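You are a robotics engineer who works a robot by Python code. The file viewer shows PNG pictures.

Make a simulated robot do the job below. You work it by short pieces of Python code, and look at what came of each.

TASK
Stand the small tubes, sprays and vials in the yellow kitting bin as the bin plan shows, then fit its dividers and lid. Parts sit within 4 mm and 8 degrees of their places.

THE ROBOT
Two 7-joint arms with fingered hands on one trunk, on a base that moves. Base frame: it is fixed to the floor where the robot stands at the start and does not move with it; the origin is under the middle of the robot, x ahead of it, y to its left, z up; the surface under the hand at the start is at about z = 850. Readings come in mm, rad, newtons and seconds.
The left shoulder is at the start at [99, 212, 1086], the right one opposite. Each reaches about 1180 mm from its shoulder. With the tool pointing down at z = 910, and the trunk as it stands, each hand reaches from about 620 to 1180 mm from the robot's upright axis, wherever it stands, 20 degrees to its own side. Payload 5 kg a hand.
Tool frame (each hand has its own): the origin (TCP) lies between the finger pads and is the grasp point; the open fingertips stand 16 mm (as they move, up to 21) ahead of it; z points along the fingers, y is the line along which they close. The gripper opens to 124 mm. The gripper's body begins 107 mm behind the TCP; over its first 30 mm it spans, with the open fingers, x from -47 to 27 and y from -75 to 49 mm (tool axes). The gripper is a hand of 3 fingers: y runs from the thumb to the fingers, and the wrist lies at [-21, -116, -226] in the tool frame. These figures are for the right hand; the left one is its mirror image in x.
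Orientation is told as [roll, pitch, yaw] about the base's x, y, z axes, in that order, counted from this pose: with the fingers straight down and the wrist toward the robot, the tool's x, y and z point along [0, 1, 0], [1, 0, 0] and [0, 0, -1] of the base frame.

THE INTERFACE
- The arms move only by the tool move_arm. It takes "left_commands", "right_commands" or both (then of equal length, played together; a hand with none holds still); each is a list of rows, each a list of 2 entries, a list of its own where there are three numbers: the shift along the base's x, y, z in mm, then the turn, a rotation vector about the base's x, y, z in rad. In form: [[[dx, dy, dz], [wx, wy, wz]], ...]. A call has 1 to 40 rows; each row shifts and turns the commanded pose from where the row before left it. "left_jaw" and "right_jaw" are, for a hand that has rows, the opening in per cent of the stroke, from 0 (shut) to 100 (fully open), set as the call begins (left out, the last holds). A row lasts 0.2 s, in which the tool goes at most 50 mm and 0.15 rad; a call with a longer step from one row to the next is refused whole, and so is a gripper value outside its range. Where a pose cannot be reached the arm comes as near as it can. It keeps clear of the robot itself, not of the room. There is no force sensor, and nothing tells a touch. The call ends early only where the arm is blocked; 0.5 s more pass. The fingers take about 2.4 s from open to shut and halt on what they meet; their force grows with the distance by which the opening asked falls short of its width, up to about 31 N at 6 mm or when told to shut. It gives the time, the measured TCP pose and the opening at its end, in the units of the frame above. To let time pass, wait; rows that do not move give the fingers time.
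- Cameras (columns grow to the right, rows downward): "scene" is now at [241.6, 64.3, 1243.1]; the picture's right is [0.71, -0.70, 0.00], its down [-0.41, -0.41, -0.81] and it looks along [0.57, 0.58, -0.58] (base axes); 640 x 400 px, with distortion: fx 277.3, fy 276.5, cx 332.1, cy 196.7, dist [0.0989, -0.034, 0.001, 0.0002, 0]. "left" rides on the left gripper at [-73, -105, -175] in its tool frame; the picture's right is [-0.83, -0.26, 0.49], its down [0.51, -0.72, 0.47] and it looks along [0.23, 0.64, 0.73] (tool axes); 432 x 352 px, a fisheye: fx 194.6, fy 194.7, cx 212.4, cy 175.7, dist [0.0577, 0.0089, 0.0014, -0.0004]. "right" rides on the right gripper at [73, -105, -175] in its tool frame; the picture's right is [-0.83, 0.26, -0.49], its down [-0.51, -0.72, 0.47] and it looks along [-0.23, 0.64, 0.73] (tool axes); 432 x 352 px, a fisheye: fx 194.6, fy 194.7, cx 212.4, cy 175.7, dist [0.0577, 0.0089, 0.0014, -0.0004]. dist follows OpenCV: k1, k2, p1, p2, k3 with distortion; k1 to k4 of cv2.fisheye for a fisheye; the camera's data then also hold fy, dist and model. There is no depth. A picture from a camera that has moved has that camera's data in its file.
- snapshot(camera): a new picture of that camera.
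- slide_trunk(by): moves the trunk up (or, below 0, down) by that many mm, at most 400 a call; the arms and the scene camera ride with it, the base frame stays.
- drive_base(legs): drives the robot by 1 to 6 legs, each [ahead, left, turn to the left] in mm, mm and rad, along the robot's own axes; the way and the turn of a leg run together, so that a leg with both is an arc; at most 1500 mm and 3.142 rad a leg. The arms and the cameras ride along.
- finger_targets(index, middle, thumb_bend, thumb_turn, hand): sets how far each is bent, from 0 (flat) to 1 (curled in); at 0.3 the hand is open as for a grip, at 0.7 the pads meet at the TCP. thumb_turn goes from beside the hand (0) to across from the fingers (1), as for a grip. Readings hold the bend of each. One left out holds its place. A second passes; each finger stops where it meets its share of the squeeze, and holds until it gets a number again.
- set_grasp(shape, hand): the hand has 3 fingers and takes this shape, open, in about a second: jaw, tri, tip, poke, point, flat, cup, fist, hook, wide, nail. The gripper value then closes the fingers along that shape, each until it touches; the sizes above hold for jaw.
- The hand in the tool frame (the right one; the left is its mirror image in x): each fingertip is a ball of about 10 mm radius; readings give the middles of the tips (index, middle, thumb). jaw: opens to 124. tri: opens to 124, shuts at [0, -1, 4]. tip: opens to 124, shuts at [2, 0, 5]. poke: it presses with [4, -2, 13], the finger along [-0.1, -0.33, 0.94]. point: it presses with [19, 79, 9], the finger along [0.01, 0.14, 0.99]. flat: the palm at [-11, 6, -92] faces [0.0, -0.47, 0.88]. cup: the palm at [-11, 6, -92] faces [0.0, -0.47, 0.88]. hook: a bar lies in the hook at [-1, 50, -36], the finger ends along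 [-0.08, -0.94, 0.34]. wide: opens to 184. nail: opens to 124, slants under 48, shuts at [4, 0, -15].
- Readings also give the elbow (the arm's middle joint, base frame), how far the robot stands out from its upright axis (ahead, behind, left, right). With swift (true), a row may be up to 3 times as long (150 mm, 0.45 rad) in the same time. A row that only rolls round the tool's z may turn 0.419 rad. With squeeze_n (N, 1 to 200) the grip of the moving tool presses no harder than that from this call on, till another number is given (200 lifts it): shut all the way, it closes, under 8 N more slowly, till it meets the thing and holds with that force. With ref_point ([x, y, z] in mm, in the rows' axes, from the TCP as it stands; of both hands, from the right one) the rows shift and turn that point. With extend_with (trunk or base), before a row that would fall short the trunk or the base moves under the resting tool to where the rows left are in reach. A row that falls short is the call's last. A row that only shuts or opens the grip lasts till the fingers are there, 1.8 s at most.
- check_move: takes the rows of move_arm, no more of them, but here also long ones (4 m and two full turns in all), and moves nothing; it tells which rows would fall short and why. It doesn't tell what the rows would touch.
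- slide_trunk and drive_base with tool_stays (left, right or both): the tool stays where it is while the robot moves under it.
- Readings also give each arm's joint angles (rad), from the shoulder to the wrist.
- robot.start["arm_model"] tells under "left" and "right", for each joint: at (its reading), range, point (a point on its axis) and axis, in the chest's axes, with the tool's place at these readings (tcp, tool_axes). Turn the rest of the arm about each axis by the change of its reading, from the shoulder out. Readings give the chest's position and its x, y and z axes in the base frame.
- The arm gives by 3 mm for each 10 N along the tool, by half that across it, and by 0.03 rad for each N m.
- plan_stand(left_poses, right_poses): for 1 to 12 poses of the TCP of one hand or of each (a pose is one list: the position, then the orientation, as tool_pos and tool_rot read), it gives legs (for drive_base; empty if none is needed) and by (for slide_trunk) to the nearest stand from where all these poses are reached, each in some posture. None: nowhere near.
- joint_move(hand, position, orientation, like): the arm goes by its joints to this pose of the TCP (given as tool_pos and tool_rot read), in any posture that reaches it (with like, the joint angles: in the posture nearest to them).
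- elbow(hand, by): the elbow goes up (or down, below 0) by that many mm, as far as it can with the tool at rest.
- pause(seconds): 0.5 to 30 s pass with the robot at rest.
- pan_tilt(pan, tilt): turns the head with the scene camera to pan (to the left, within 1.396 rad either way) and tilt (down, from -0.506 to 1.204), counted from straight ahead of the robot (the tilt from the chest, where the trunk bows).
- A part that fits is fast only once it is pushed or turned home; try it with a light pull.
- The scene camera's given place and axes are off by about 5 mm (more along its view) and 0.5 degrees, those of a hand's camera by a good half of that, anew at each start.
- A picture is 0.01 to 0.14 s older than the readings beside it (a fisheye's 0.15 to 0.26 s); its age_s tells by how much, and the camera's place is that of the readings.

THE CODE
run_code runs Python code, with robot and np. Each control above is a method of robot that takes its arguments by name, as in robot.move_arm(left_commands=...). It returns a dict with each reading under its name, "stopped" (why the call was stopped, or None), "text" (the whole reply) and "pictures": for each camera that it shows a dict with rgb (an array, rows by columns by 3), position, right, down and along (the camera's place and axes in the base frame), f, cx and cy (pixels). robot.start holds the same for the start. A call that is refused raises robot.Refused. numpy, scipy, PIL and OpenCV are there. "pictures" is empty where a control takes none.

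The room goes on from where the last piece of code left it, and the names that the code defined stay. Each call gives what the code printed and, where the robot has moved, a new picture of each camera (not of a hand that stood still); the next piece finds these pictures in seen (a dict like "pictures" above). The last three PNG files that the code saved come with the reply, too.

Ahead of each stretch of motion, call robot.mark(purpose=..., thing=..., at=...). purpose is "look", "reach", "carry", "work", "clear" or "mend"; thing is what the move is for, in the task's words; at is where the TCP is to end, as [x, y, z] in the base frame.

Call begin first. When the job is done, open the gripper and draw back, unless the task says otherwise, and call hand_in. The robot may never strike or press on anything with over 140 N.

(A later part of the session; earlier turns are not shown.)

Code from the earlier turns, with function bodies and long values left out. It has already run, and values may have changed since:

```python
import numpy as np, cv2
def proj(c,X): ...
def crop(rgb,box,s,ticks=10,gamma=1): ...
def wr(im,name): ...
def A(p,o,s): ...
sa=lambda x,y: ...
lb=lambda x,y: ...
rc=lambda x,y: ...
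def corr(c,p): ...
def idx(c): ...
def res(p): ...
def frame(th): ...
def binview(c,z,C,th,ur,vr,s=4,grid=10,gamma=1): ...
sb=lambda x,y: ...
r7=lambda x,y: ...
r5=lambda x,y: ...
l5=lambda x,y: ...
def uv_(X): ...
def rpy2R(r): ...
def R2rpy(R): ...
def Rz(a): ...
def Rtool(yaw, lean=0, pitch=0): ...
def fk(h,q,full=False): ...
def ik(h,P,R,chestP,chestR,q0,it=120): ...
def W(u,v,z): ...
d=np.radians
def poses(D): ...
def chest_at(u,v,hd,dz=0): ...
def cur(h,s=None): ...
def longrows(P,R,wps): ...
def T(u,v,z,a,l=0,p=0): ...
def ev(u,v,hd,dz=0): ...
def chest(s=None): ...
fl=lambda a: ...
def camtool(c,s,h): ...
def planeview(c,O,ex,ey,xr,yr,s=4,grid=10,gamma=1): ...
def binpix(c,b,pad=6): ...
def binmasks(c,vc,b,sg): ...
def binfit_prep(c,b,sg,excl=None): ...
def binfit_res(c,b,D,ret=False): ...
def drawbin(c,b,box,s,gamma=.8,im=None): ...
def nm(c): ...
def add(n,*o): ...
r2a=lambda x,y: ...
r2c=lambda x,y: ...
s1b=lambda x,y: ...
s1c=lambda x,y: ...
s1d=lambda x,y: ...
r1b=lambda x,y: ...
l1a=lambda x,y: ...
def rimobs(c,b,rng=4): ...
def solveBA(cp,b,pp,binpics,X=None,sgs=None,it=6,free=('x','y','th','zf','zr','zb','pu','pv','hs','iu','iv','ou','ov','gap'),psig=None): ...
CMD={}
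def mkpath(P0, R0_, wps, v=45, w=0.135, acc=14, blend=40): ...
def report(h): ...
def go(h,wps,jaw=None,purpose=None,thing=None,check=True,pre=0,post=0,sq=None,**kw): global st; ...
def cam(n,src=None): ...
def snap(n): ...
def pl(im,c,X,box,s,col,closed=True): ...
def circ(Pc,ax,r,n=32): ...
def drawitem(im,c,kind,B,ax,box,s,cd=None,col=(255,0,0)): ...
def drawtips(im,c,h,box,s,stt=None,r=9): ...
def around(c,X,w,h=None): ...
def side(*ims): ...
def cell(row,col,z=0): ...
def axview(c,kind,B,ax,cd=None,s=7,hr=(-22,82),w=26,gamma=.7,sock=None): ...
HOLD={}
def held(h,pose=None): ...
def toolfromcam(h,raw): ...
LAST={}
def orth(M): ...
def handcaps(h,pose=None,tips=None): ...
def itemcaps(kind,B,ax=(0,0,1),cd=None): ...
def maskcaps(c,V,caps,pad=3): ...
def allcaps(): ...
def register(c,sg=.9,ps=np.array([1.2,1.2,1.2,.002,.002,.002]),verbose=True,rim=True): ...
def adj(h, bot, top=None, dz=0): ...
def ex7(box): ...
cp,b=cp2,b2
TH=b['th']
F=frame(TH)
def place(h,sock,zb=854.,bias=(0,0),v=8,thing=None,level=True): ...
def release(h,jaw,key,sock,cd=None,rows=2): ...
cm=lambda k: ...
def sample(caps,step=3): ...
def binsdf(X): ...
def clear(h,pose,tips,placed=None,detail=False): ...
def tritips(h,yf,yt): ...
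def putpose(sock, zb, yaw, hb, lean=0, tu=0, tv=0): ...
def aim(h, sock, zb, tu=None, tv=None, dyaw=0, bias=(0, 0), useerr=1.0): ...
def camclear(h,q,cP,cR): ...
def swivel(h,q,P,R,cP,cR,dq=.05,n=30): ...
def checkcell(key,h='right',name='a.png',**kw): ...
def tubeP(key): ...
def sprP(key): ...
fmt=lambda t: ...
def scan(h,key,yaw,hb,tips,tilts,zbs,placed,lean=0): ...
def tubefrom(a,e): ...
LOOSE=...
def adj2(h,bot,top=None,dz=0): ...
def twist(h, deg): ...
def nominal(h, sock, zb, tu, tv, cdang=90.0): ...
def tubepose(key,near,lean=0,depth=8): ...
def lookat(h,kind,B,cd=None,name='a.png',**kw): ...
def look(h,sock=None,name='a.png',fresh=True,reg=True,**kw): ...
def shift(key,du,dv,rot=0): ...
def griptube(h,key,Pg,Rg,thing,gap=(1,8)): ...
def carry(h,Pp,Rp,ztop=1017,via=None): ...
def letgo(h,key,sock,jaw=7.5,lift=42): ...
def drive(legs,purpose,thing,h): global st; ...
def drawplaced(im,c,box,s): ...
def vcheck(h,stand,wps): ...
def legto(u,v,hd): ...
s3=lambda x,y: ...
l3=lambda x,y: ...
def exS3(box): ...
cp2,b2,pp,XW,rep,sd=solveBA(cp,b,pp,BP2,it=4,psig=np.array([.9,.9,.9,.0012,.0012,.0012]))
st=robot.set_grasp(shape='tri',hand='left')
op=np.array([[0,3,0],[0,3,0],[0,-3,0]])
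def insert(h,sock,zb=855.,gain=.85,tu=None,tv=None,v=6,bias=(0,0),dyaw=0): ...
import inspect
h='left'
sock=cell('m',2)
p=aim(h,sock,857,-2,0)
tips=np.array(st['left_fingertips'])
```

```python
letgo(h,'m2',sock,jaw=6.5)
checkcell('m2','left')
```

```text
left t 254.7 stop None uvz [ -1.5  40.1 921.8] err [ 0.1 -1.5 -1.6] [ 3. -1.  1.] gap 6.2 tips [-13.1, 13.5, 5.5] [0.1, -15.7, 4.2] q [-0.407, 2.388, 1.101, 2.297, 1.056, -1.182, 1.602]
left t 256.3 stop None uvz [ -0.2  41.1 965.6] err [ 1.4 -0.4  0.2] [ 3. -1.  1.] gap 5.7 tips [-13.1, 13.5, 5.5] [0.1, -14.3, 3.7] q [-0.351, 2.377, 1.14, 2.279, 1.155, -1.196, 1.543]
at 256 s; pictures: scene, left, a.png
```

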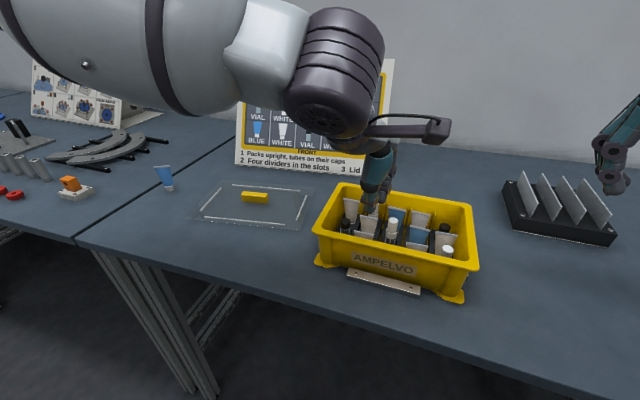

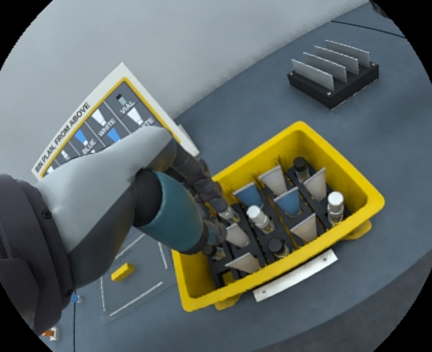

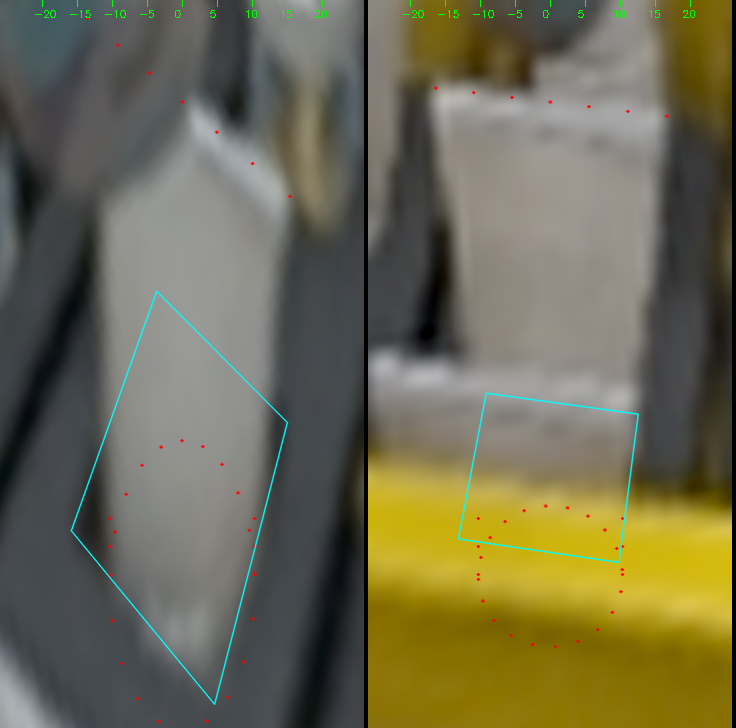

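```python
key='BL'
Pg,Rg,a=tubepose(key,20)
go(h,[(W(8,130,995),Rtool(TH+d(5))),(Pg+[0,0,70],Rg),(Pg+[0,0,28],Rg,20)],jaw=17,purpose='reach',thing='blue tube')
kind,B,ax,cd=LOOSE[key]
lookat(h,kind,B,cd)
```

```text
left t 260.2 stop None uvz [ 44.1 547.8 942.6] err [ 0.5 -0.7  0.9] [ 1. -0. -3.] gap 16.7 tips [-12.3, 20.0, 3.9] [0.2, -21.0, 4.2] q [-0.236, 1.707, 0.963, 1.855, 1.18, -1.216, 0.92]
top view right [ 0.46 -0.89] up [0.89 0.46]
ex [ 0.9  -0.43] [ 0.79 -0.61] item in tool [ 3.82 -2.66 92.24] pose-cmd [ 3.59 -2.17  0.04] read-cmd [ 0.51 -0.69  0.9 ]
at 260 s; pictures: scene, left, a.png
```

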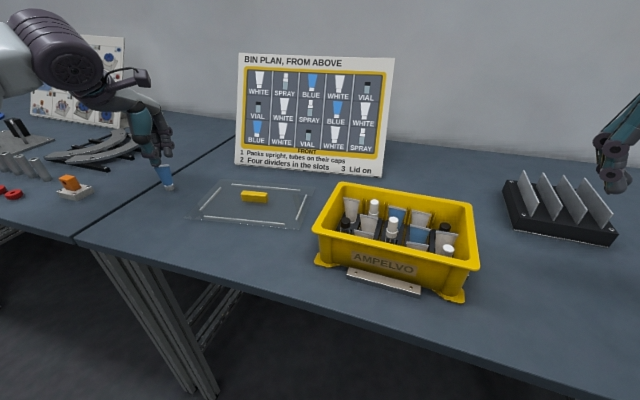

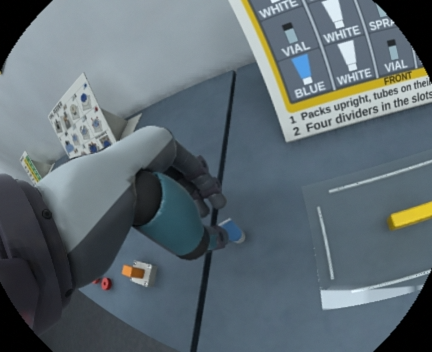

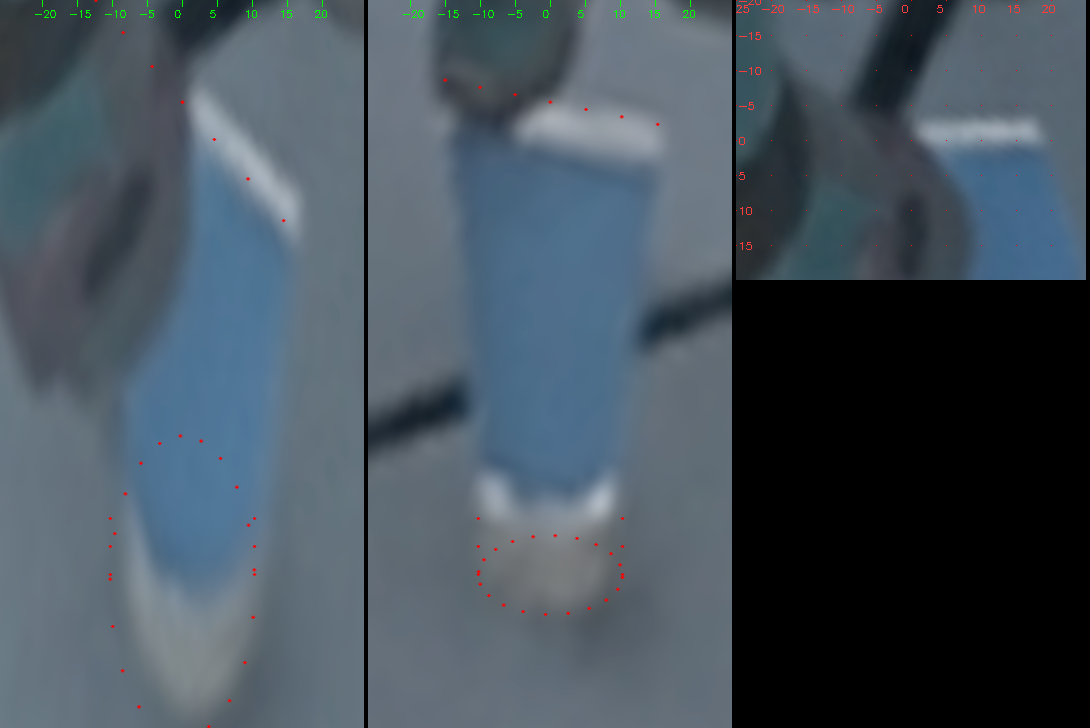

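```python
Pg2=Pg+Rg@np.array([1.0,-0.3,0])
griptube(h,key,Pg2,Rg,'blue tube',gap=(0,8))
HOLD[h]['B']=np.array([1.,-3,65.5])
look(h,reg=False)
sock=cell('f',1); tips=np.array(st['left_fingertips'])
for zb in (857,859):
  for tu in (4,6,8,10):
    for tv in(-2,0):
      p=nominal(h,sock,zb,tu,tv); print(zb,tu,tv,clear(h,p,tips,detail=True),clear(h,p,tips+op,detail=True))
```

```text
left t 261.3 stop None uvz [ 43.5 544.9 914.9] err [ 0.7 -4.3  1.2] [-0.  1.  5.] gap 16.7 tips [-12.3, 20.0, 3.9] [0.2, -21.0, 4.2] q [-0.258, 1.7, 0.932, 1.868, 1.145, -1.178, 0.956]
left t 262.7 stop None uvz [ 44.6 546.6 913.9] err [ 1.8 -2.6  0.2] [ 0. -1.  5.] gap 1.2 tips [-12.8, 10.4, 5.4] [0.0, -12.8, 2.7] q [-0.258, 1.7, 0.932, 1.868, 1.145, -1.178, 0.956]
[[-12.8  10.4   5.4]
 [ 12.5  10.1   4.9]
 [  0.  -12.8   2.7]]
twist 0.6793647554652524
crimp dir 118.7
bottom [ 40.06 546.29 849.09] axis [ 0.1 -0.1] ex [ 0.9  -0.43] [ 0.79 -0.61] pose-cmd [ 0.47 -2.52  0.89] [2. 2. 5.] read-cmd [ 1.81 -2.57  0.2 ]
857 4 -2 (np.float64(-0.5), np.float64(3.4)) (np.float64(-1.8), np.float64(2.4))
857 4 0 (np.float64(-0.4), np.float64(5.4)) (np.float64(-1.7), np.float64(4.5))
857 6 -2 (np.float64(1.9), np.float64(1.9)) (np.float64(0.9), np.float64(1.0))
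857 6 0 (np.float64(1.9), np.float64(4.0)) (np.float64(1.0), np.float64(3.3))
857 8 -2 (np.float64(4.4), np.float64(0.6)) (np.float64(3.3), np.float64(0.0))
857 8 0 (np.float64(4.1), np.float64(2.9)) (np.float64(3.4), np.float64(2.4))
857 10 -2 (np.float64(6.2), np.float64(-0.3)) (np.float64(5.8), np.float64(-0.6))
857 10 0 (np.float64(4.1), np.float64(2.0)) (np.float64(4.1), np.float64(1.8))
859 4 -2 (np.float64(1.1), np.float64(4.3)) (np.float64(-0.6), np.float64(3.3))
859 4 0 (np.float64(1.2), np.float64(6.3)) (np.float64(-0.5), np.float64(5.4))
859 6 -2 (np.float64(3.4), np.float64(2.7)) (np.float64(2.0), np.float64(1.9))
859 6 0 (np.float64(3.4), np.float64(4.8)) (np.float64(2.0), np.float64(4.1))
859 8 -2 (np.float64(5.7), np.float64(1.3)) (np.float64(4.6), np.float64(0.8))
859 8 0 (np.float64(4.2), np.float64(3.5)) (np.float64(4.2), np.float64(3.1))
859 10 -2 (np.float64(6.2), np.float64(0.3)) (np.float64(6.3), np.float64(-0.0))
859 10 0 (np.float64(4.1), np.float64(2.6)) (np.float64(4.2), np.float64(2.4))
at 263 s; pictures: scene, left, a.png
```

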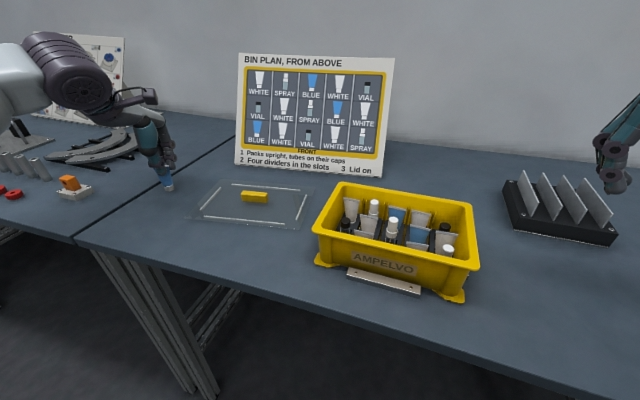

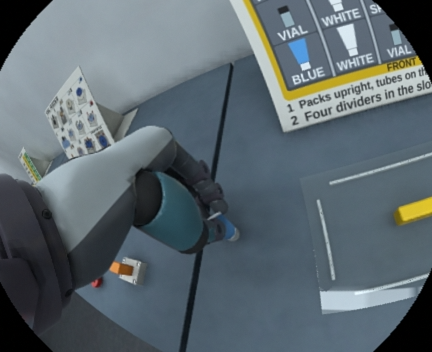

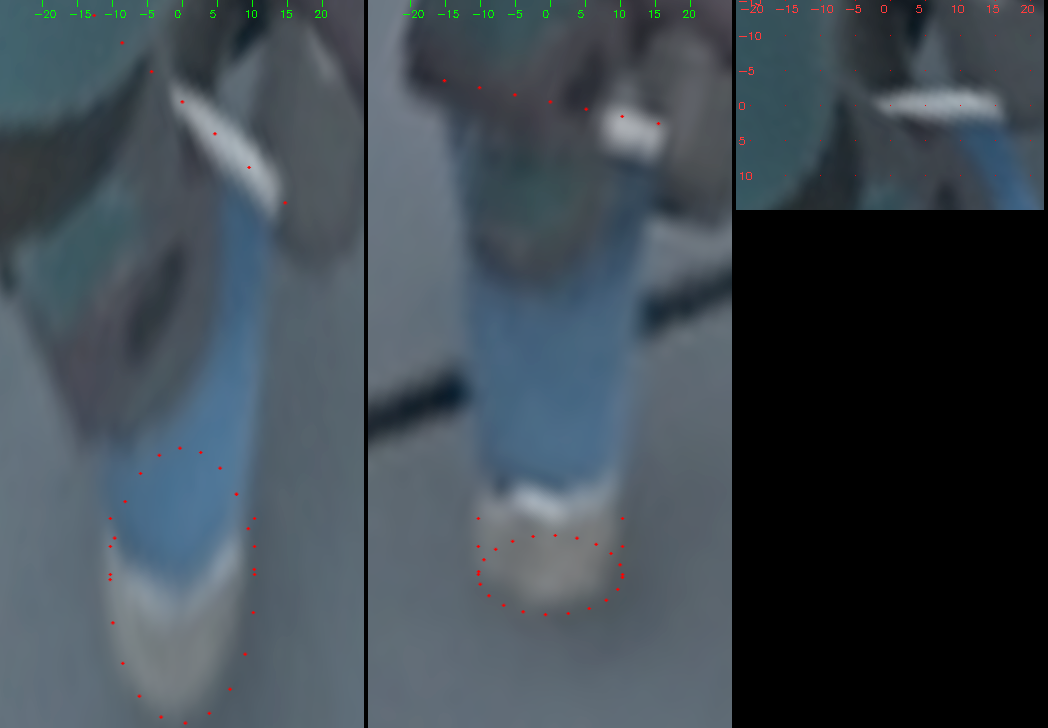

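```python
HOLD[h]['B']=np.array([1.8,-3.3,65.5])
Pp,Rp=nominal(h,sock,895,7,0)
carry(h,Pp,Rp)
look(h,sock,hr=(-50,75),s=6)
```

```text
left t 266.8 stop None uvz [-32.1  84.6 958.9] err [-1.4 -1.5 -0.7] [-1. -1.  1.] gap 0.8 tips [-12.9, 8.6, 5.0] [0.7, -12.8, 4.3] q [-0.307, 2.297, 1.119, 2.258, 1.395, -1.218, 1.391]
  reg [-1.11  0.02 -0.9 ] [-0.4 -0.3  0.1] [(4852, 0.23), (20, 0.41)]
crimp dir 90.1
bottom [-42.58  87.34 896.33] axis [7. 0.] ex [ 0.59 -0.81] [ 0.25 -0.97] pose-cmd [-0.51 -0.6   1.32] [-0.  1.  2.] read-cmd [-1.37 -1.48 -0.71]
off socket [-0.57 -0.62]
at 267 s; pictures: scene, left, a.png
```

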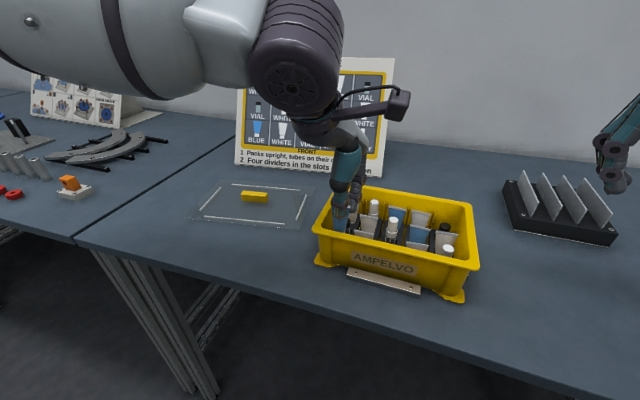

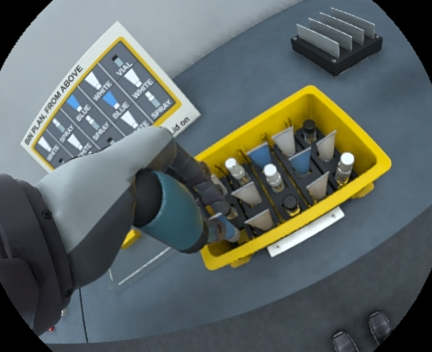

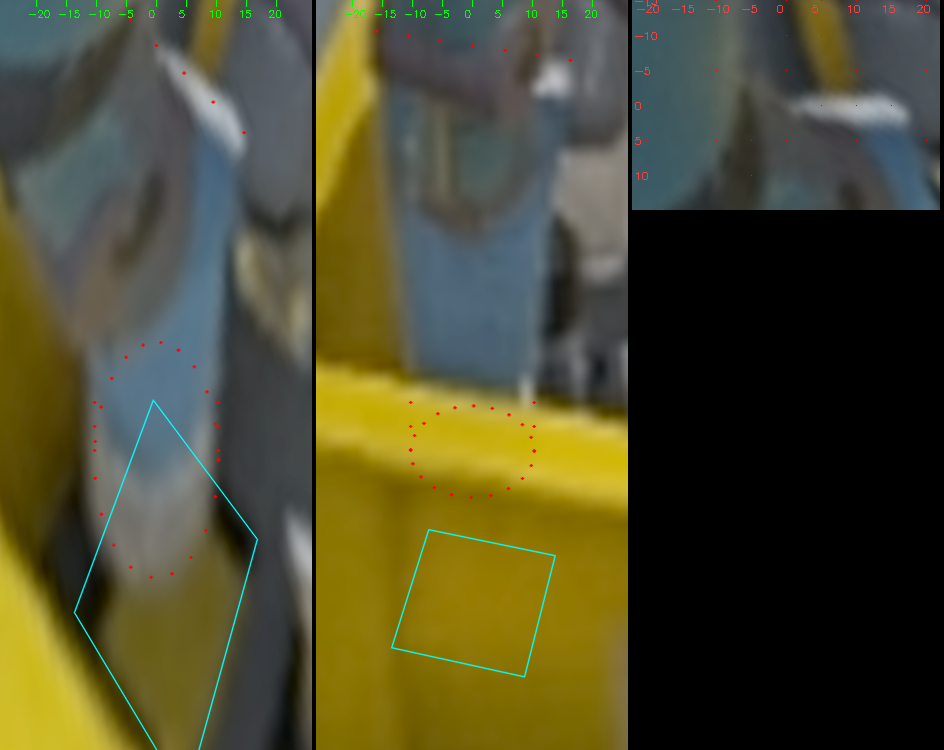

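```python
adj2(h,(-1.3,0.1),(-0.2,0),-1)
p=aim(h,sock,873,7,0)
go(h,[(p[0],p[1])],purpose='carry',thing='blue tube',v=10)
look(h,sock,hr=(-50,75),s=6)
p=aim(h,sock,858.5,7,0); tips=np.array(st['left_fingertips']); print(clear(h,p,tips,detail=True),clear(h,p,tips+op,detail=True))
```

```text
in hand [ 1.89 -4.59 66.66] [-0.08  0.93]
left t 267.7 stop None uvz [-29.4  84.6 936.3] err [ 0.5 -2.1 -1.2] [-5. -3.  1.] gap 0.8 tips [-12.9, 8.6, 5.0] [0.7, -12.8, 4.3] q [-0.332, 2.297, 1.091, 2.279, 1.318, -1.192, 1.433]
  reg [ 1.34  0.06 -0.73] [-0.7  1.7  0. ] [(4726, 0.23), (19, 0.54)]
crimp dir 90.1
bottom [-42.01  87.38 871.75] axis [6.8 0.1] ex [ 0.57 -0.82] [ 0.25 -0.97] pose-cmd [-0.68 -1.06  0.11] [-2. -2.  1.] read-cmd [ 0.47 -2.14 -1.18]
off socket [-0.   -0.58]
(np.float64(5.1), np.float64(4.6)) (np.float64(4.1), np.float64(4.1))
at 268 s; pictures: scene, left, a.png
```

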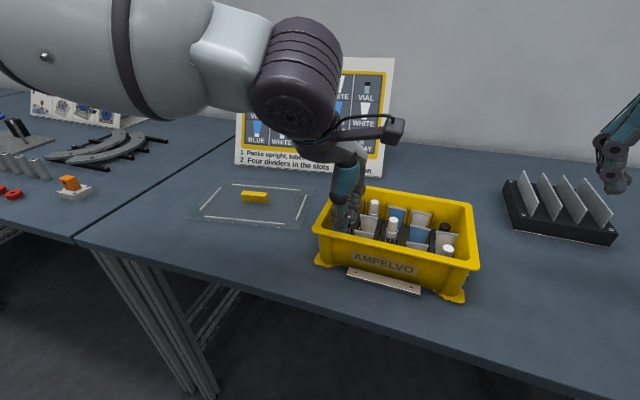

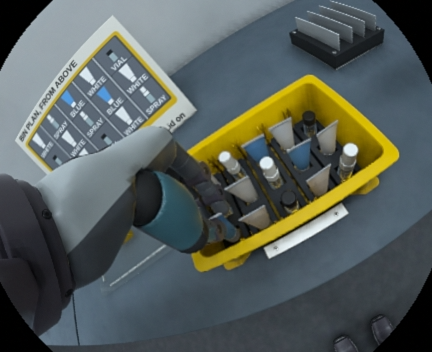

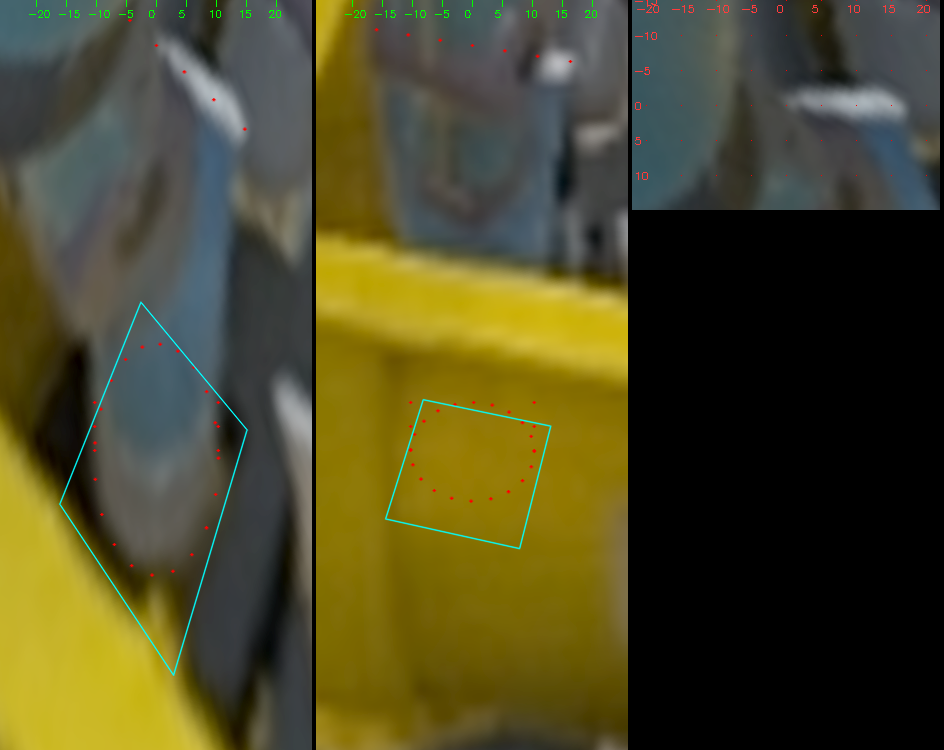

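```python
insert(h,sock,858,tu=7,tv=0,bias=(0.3,0))
look(h,sock,hr=(-40,80),s=6)
```

```text
left t 269.2 stop None uvz [-29.4  84.8 923.9] err [ 0.1 -2.3  0.2] [ 4. -5. -1.] gap 0.8 tips [-12.9, 8.6, 5.0] [0.7, -12.8, 4.3] q [-0.368, 2.3, 1.091, 2.281, 1.285, -1.197, 1.447]
  reg [0.14 0.7  0.14] [-0.7  0.5  0.5] [(4890, 0.22), (19, 0.39)]
crimp dir 90.1
bottom [-40.99  87.99 857.79] axis [ 7.1 -0.3] ex [ 0.57 -0.82] [ 0.25 -0.97] pose-cmd [ 0.17 -1.31 -0.14] [4. 0. 2.] read-cmd [ 0.07 -2.32  0.2 ]
off socket [1.02 0.02]
at 269 s; pictures: scene, left, a.png
```

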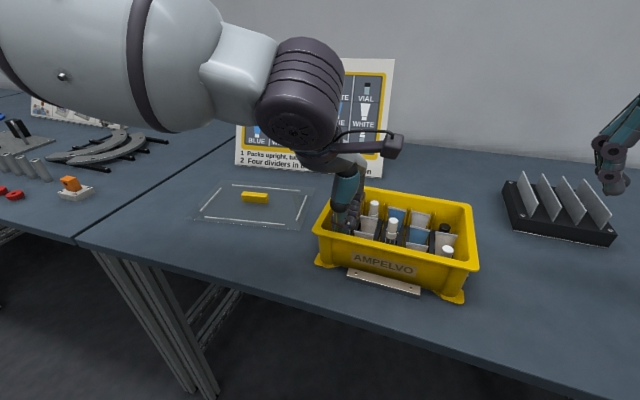

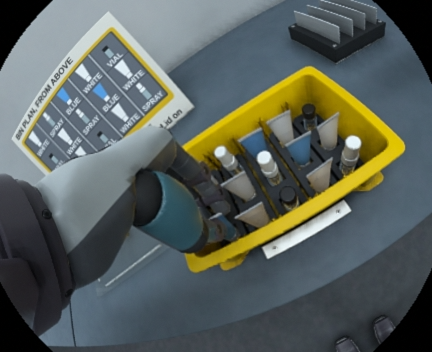

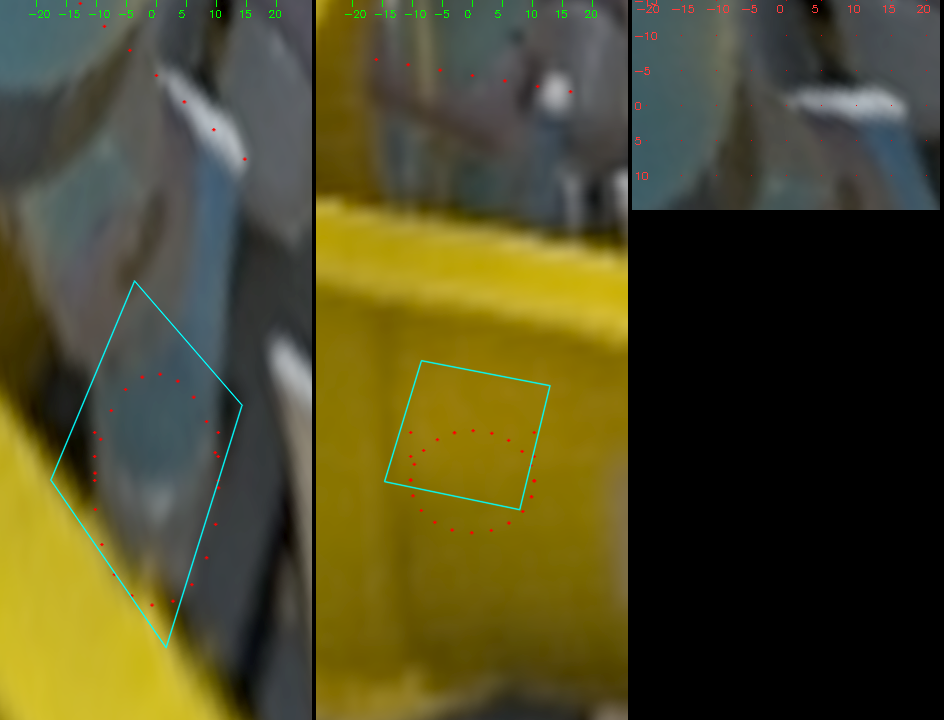

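```python
letgo(h,'f1',sock,jaw=6.5)
checkcell('f1','left')
```

```text
left t 270.4 stop None uvz [-29.4  84.7 924.1] err [ 0.  -2.4  0.4] [ 4. -5. -1.] gap 5.3 tips [-13.1, 13.8, 5.0] [-0.2, -15.2, 4.2] q [-0.368, 2.3, 1.091, 2.281, 1.285, -1.197, 1.447]
left t 272.0 stop None uvz [-29.2  84.4 966.8] err [ 0.3 -2.7  1.1] [ 4. -5. -1.] gap 6.1 tips [-11.8, 13.9, 5.2] [-0.2, -15.2, 4.2] q [-0.3, 2.3, 1.117, 2.26, 1.382, -1.22, 1.396]
at 272 s; pictures: scene, left, a.png
```

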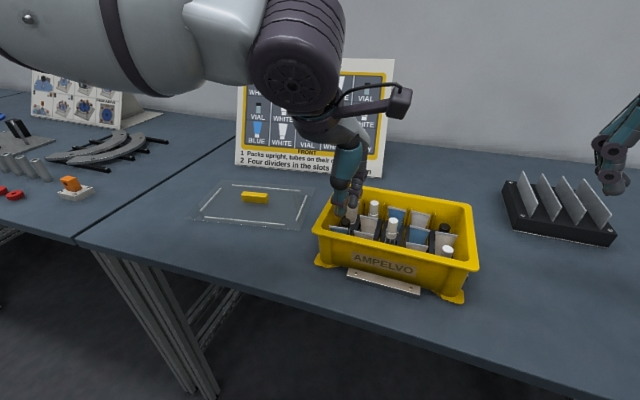

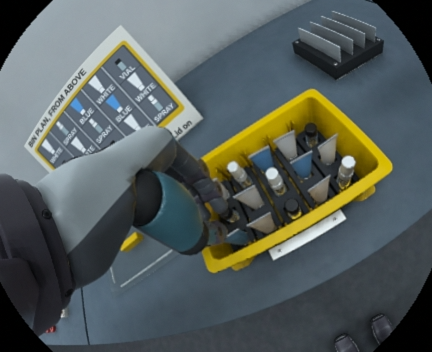

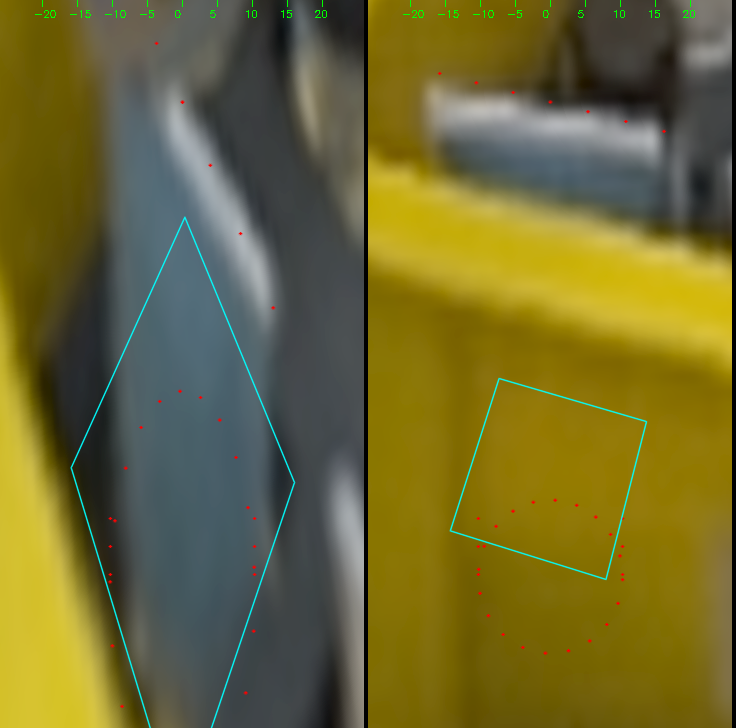

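```python
for k in XW:
    if k[0]=='d': print(k,uv_(XW[k]))
for k in LOOSE: 
    if k[0]=='d': print(k,LOOSE[k][0],uv_(LOOSE[k][1]),F@LOOSE[k][3])
cs=register(snap('scene'),.7); cr=snap('right'); cl=register(snap('left'))
print(uv_(cs['position']),uv_(cr['position']),uv_(cl['position']))
def ovl(c,pts,pad=25,s=6,lines=()):
    uvp=proj(c,np.array(pts)); H_,W_=c['rgb'].shape[:2]
    x0,y0=np.maximum(uvp.min(0)-pad,0).astype(int); x1,y1=np.minimum(uvp.max(0)+pad,[W_,H_]).astype(int)
    im=crop(c['rgb'],(x0,y0,x1,y1),s,gamma=.8)
    for p in uvp: cv2.circle(im,tuple(((p-[x0,y0]+.5)*s*16).astype(int)),30,(255,0,0),-1,cv2.LINE_AA,4)
    return im
pts=[XW[f'd{i}{e}'] for i in range(1,5) for e in 'bf']
wr(ovl(cs,pts,s=7),'a.png'); wr(ovl(cl,pts,s=8),'b.png'); wr(cr['rgb'],'c.png')
```

```text
d1b [ 273.47 -245.88  917.55]
d1f [ 144.3  -246.03  919.49]
d2b [ 274.42 -281.67  917.71]
d2f [ 144.26 -281.71  920.04]
d3b [ 274.05 -317.82  917.63]
d3f [ 144.97 -318.27  918.48]
d4b [ 273.81 -353.73  917.84]
d4f [ 145.41 -354.08  918.45]
d1 div [ 209.11 -245.98  853.  ] [ 1. -0.  0.]
d2 div [ 209.48 -281.73  853.  ] [ 1. -0.  0.]
d3 div [ 209.59 -318.09  853.  ] [1. 0. 0.]
d4 div [ 209.64 -353.95  853.  ] [1. 0. 0.]
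  reg [-0.29  0.57 -0.69] [-1.  -0.3  0.3] [(710, 0.22), (23, 0.26)]
  reg [-0.27 -0.04  0.63] [-0.3 -0.2  0.2] [(4644, 0.22), (21, 0.3)]
[-392.02  -15.23 1240.93] [-118.01 -322.47 1225.35] [-115.69   10.56 1151.4 ]
at 272 s; pictures: a.png, b.png, c.png
```

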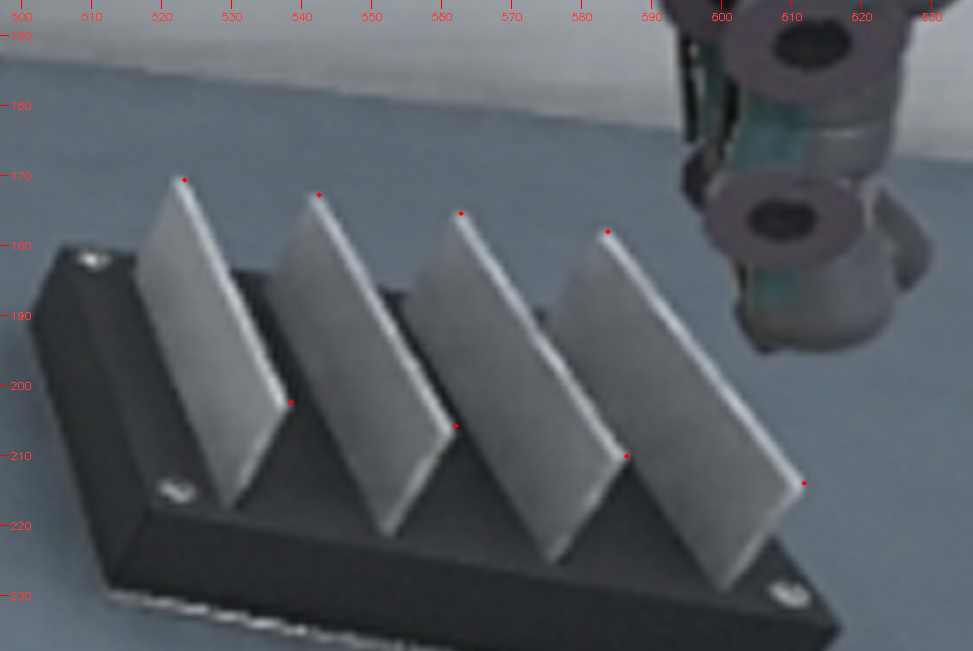

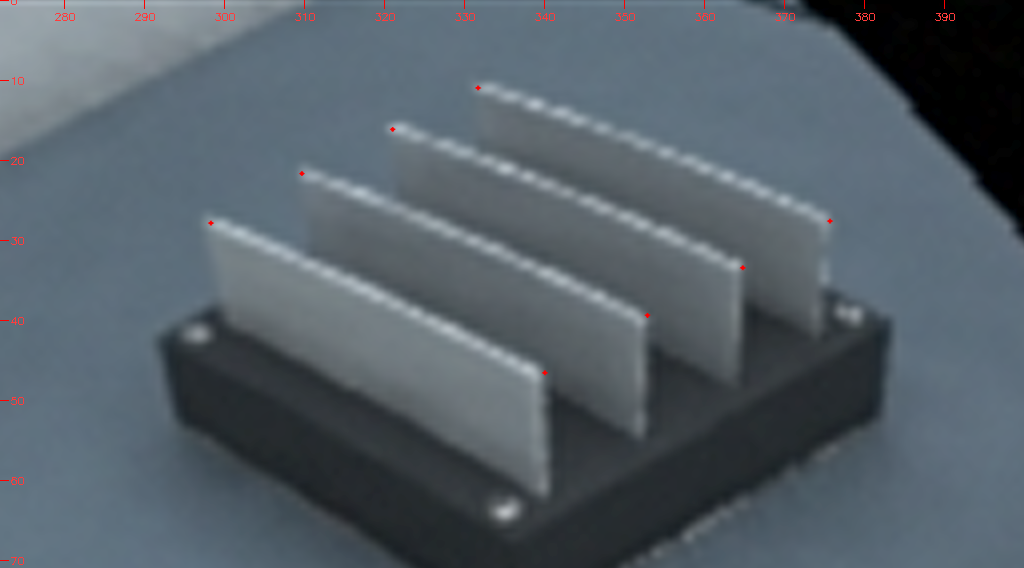

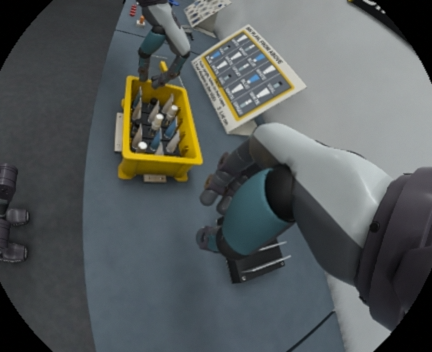

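```python
DH=65.
def rackobs(keys,top=918.5):
    return {k:('div',np.r_[LOOSE[k][1][:2],top-1.5-64-0.],(0,0,1),F[0]) for k in keys}
_ic=itemcaps
def itemcaps(kind,B,ax=(0,0,1),cd=None):
    if kind=='div':
        ax=np.array(ax,float); return [(B+ax*z-cd*63.5,B+ax*z+cd*63.5,1.5) for z in np.linspace(1.5,DH-1.5,16)]
    return _ic(kind,B,ax,cd)
def rackobs(keys,top=918.5): return {k:('div',np.r_[LOOSE[k][1][:2],top-DH],(0,0,1),F[0]) for k in keys}
for dep in (4,6,8):
    for y in (11.5,15,17,19):
        print(dep,y,clear('right',T(209,-246,918.5-dep+4.7,90),tritips('right',y-.5,y+.5),rackobs(['d2']),True)[1],end=' | ')
    print()
for v in (66,22,-22,-66):
    print(v,[ (z,clear('right',T(0,v,z,90),tritips('right',13,14),detail=True)) for z in (928,931,934,937)])
def rows_for(h,wps,**kw): return longrows(*CMD[h],mkpath(*CMD[h],wps,**kw))
w=[T(209,-246,985,90),T(209,-246,917,90),T(209,-246,1020,90),T(0,66,1020,90),T(0,66,930,90)]
print(robot.check_move(right_commands=longrows(*CMD['right'],w))['text'][:600])
w=[T(209,-354,985,90),T(209,-354,917,90),T(209,-354,1020,90),T(0,-66,1020,90),T(0,-66,930,90)]
print(robot.check_move(right_commands=longrows(*CMD['right'],w))['text'][:600])
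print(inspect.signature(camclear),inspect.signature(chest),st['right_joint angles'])
```

```text
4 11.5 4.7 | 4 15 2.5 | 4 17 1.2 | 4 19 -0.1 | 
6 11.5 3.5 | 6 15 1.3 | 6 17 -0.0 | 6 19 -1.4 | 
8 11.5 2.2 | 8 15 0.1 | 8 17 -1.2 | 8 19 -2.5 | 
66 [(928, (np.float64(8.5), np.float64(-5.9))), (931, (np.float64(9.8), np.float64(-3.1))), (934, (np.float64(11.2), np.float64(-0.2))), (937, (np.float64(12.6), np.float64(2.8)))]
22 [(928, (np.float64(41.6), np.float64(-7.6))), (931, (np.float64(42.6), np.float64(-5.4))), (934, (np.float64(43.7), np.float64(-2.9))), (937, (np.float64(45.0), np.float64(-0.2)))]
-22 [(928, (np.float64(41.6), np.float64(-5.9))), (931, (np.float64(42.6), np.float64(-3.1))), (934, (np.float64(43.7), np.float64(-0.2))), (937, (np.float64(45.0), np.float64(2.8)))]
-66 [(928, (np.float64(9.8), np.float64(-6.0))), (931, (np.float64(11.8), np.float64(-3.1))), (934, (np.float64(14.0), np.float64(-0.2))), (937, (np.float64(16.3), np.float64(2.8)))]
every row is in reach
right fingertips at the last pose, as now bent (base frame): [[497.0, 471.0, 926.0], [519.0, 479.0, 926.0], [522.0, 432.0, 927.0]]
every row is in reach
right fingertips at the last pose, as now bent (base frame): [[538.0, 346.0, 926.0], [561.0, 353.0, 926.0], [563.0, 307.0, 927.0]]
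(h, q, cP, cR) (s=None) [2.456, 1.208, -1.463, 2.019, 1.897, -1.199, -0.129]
at 272 s; pictures: scene
```

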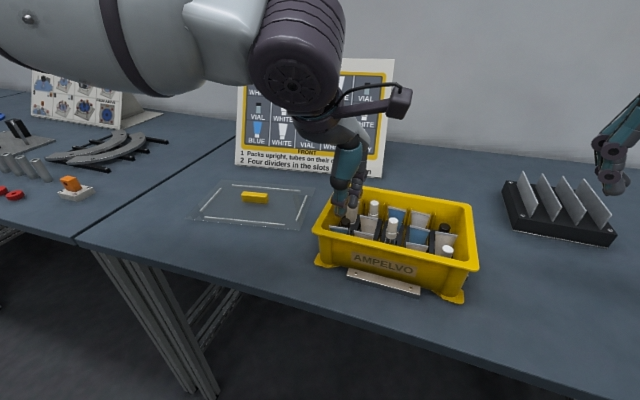

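```python
def go2(wl,wr_,jl=None,jr=None,purpose=None,thing=None,at='right',**kw):
    global st
    z=[[0,0,0],[0,0,0]]; P={'left':mkpath(*CMD['left'],wl,**kw),'right':mkpath(*CMD['right'],wr_,**kw)}
    rows={h:longrows(*CMD[h],P[h]) for h in P}; n=max(len(r) for r in rows.values())
    a={h+'_commands':rows[h]+[z]*(n-len(rows[h])) for h in P}
    r=robot.check_move(**a)
    for h in P:
        m=r.get(h+' hand would fall short')
        if m and not str(m).lower().startswith('no'): print('CHECK',h,m); raise RuntimeError('short')
    robot.mark(purpose=purpose,thing=thing,at=fl(P[at][-1][0]))
    if jl is not None: a['left_jaw']=float(jl)
    if jr is not None: a['right_jaw']=float(jr)
    st=robot.move_arm(**a)
    for h in P: CMD[h]=P[h][-1]; report(h)
    if st['stopped']: print(st['text']); raise RuntimeError('stopped')
go2([T(-15,150,1005,3),T(52,318,990,9.5)],[T(150,-250,1010,85),T(209,-246,975,90),T(209,-246,942,90)+(20,)],jl=28,jr=11,purpose='reach',thing='divider')
def poly(im,c,X,box,s,col=(255,0,0),closed=True,dots=False):
    X=np.array(X,float)
    if closed: X=np.vstack([X,X[:1]])
    n=[max(2,int(np.linalg.norm(e-a)/(5 if dots else 4))) for a,e in zip(X[:-1],X[1:])]
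    Y=np.vstack([np.linspace(a,e,k,endpoint=False) for a,e,k in zip(X[:-1],X[1:],n)]+[X[-1:]])
    q=((proj(c,Y)-box[:2]+.5)*s*16).astype(np.int32)
    if dots:
        for p in q: cv2.circle(im,tuple(int(x) for x in p),18,col,-1,cv2.LINE_AA,4)
    else: cv2.polylines(im,[q],False,col,1,cv2.LINE_AA,4)
def cropx(c,X,pad=12,size=700,gamma=.75):
    uvp=proj(c,np.array(X)); H_,W_=c['rgb'].shape[:2]
    x0,y0=np.maximum(uvp.min(0)-pad,0).astype(int); x1,y1=np.minimum(uvp.max(0)+pad,[W_,H_]).astype(int)
    s=max(2,int(size/max(x1-x0,y1-y0))); box=np.array([x0,y0,x1,y1])
    return crop(c['rgb'],tuple(box),s,gamma=gamma),box,s
DL=129.5
def dcorn(Tp,ax,cd,Hh=None):
    Hh=Hh or DH; return np.array([Tp-cd*DL/2,Tp+cd*DL/2,Tp+cd*DL/2-ax*Hh,Tp-cd*DL/2-ax*Hh])
def rackview(key,top=918.5):
    raw=robot.snapshot(camera='right')['pictures']['right']; c=corr(raw,cp[2]); cs=snap('scene'); LAST.update(raw=raw,c=c,sc=cs,pose=toolfromcam('right',raw))
    Tp=np.r_[LOOSE[key][1][:2],top]; X=dcorn(Tp,np.array([0,0,1.]),F[0],top-885); ims=[]
    P_,R_=cur('right'); tips=P_+np.array(st['right_fingertips'])@R_.T
    for cc in(c,cs):
        im,box,s=cropx(cc,np.vstack([X,tips]),size=640); poly(im,cc,X,box,s,dots=True)
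        for t in tips:
            vd=t-cc['position']; poly(im,cc,circ(t,vd/np.linalg.norm(vd),9.5,16),box,s,(0,255,0))
        ims.append(im)
    wr(side(*ims),'a.png')
    wr(planeview(c,Tp,F[0],-F[1],(-85,85),(-20,45),6,grid=10,gamma=.8),'b.png')
    P2,R2=LAST['pose']; print('top in tool',R2.T@(Tp-P2),'pose-cmd',F@(P2-CMD['right'][0]),'read-cmd',F@(P_-CMD['right'][0]))
rackview('d1')
```

```text
left t 274.5 stop None uvz [ 51.3 316.7 989.5] err [-0.7 -1.3 -0.5] [ 2. -3.  1.] gap 30.5 tips [-11.9, 26.1, 5.2] [0.8, -27.9, 3.4] q [-0.227, 1.951, 1.025, 2.065, 1.299, -1.204, 1.042]
right t 274.5 stop None uvz [ 210.2 -247.5  943.7] err [ 1.2 -1.5  1.7] [-2.  4.  1.] gap 14.5 tips [12.7, 16.0, 5.5] [-0.4, -17.8, 3.5] q [2.243, 0.752, -1.452, 1.239, 2.11, -1.395, -1.058]
top in tool [ 0.65  1.41 25.21] pose-cmd [ 0.79 -1.35  1.71] read-cmd [ 1.23 -1.46  1.7 ]
at 275 s; pictures: scene, right, left, a.png, b.png
```

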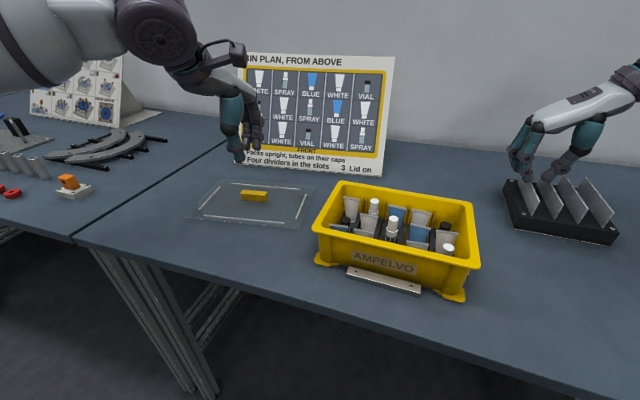

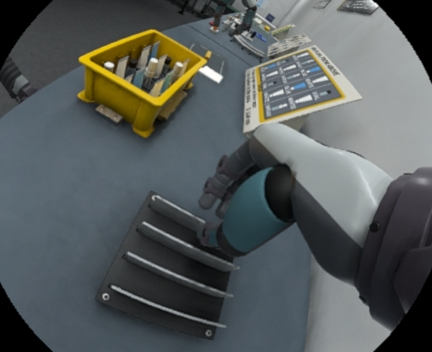

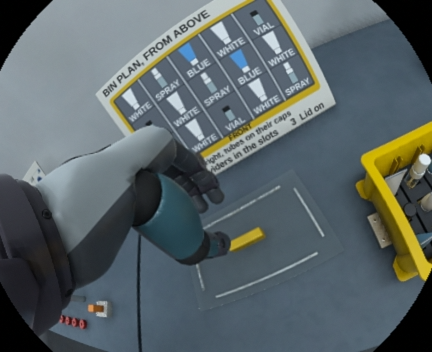

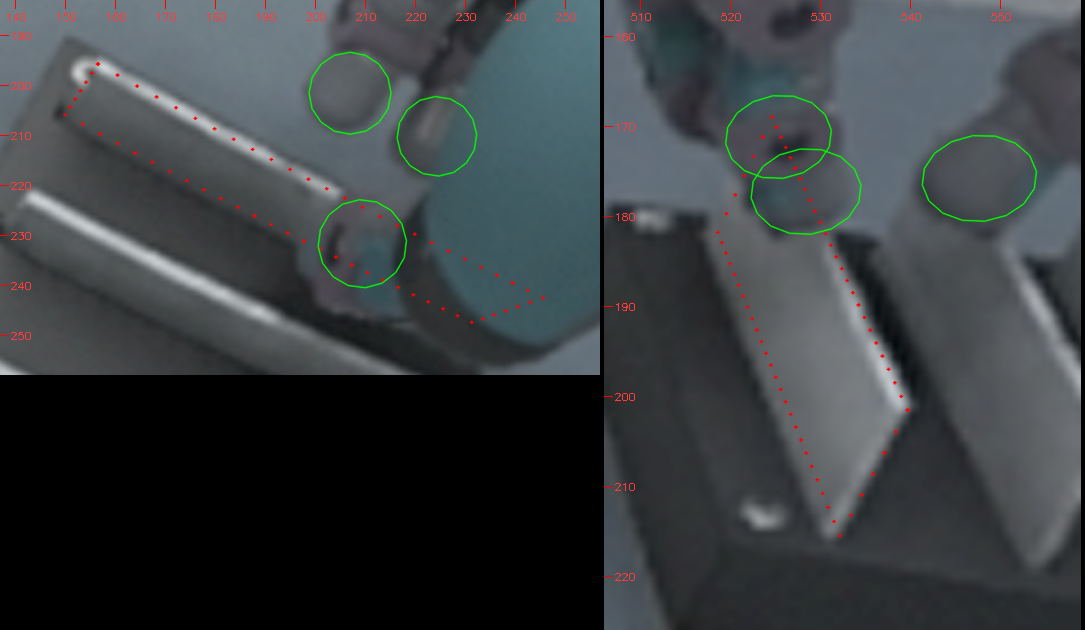

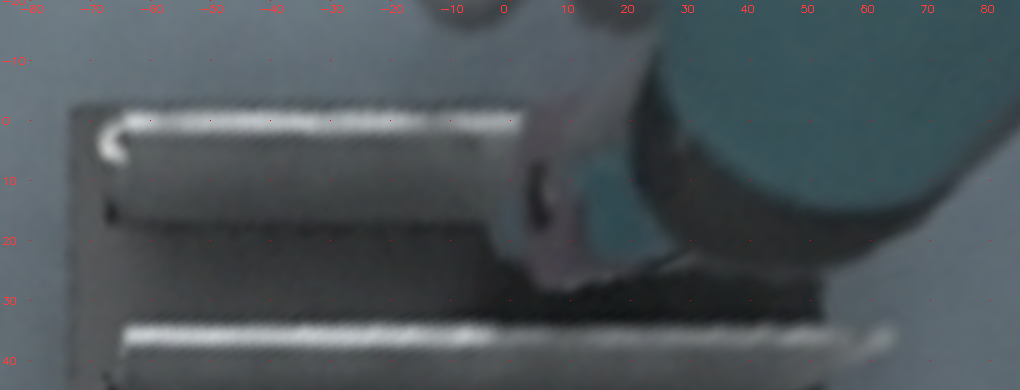

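```python
h='right'
go(h,[T(208.6,-243.8,932,90),T(208.6,-243.8,916.5,90)],purpose='reach',thing='divider',v=12)
go(h,[],jaw=0,sq=10,post=1)
print(st['right_fingertips'])
rackview('d1')
```

```text
right t 275.5 stop None uvz [ 208.5 -244.6  917.4] err [-0.1 -0.8  0.9] [-2.  4.  1.] gap 14.5 tips [12.7, 16.0, 5.5] [-0.4, -17.8, 3.5] q [2.206, 0.754, -1.447, 1.255, 2.093, -1.367, -1.065]
right t 276.9 stop None uvz [ 208.5 -244.5  917.3] err [-0.1 -0.7  0.8] [-2.  4.  1.] gap 1.7 tips [12.1, 8.1, 4.9] [-0.1, -11.2, 2.9] q [2.206, 0.754, -1.447, 1.255, 2.093, -1.367, -1.065]
[[12.1, 8.1, 4.9], [-12.7, 7.9, 5.4], [-0.1, -11.2, 2.9]]
top in tool [ 0.19 -2.88 -0.47] pose-cmd [0.7  0.7  1.53] read-cmd [-0.12 -0.67  0.8 ]
at 277 s; pictures: scene, right, a.png, b.png
```

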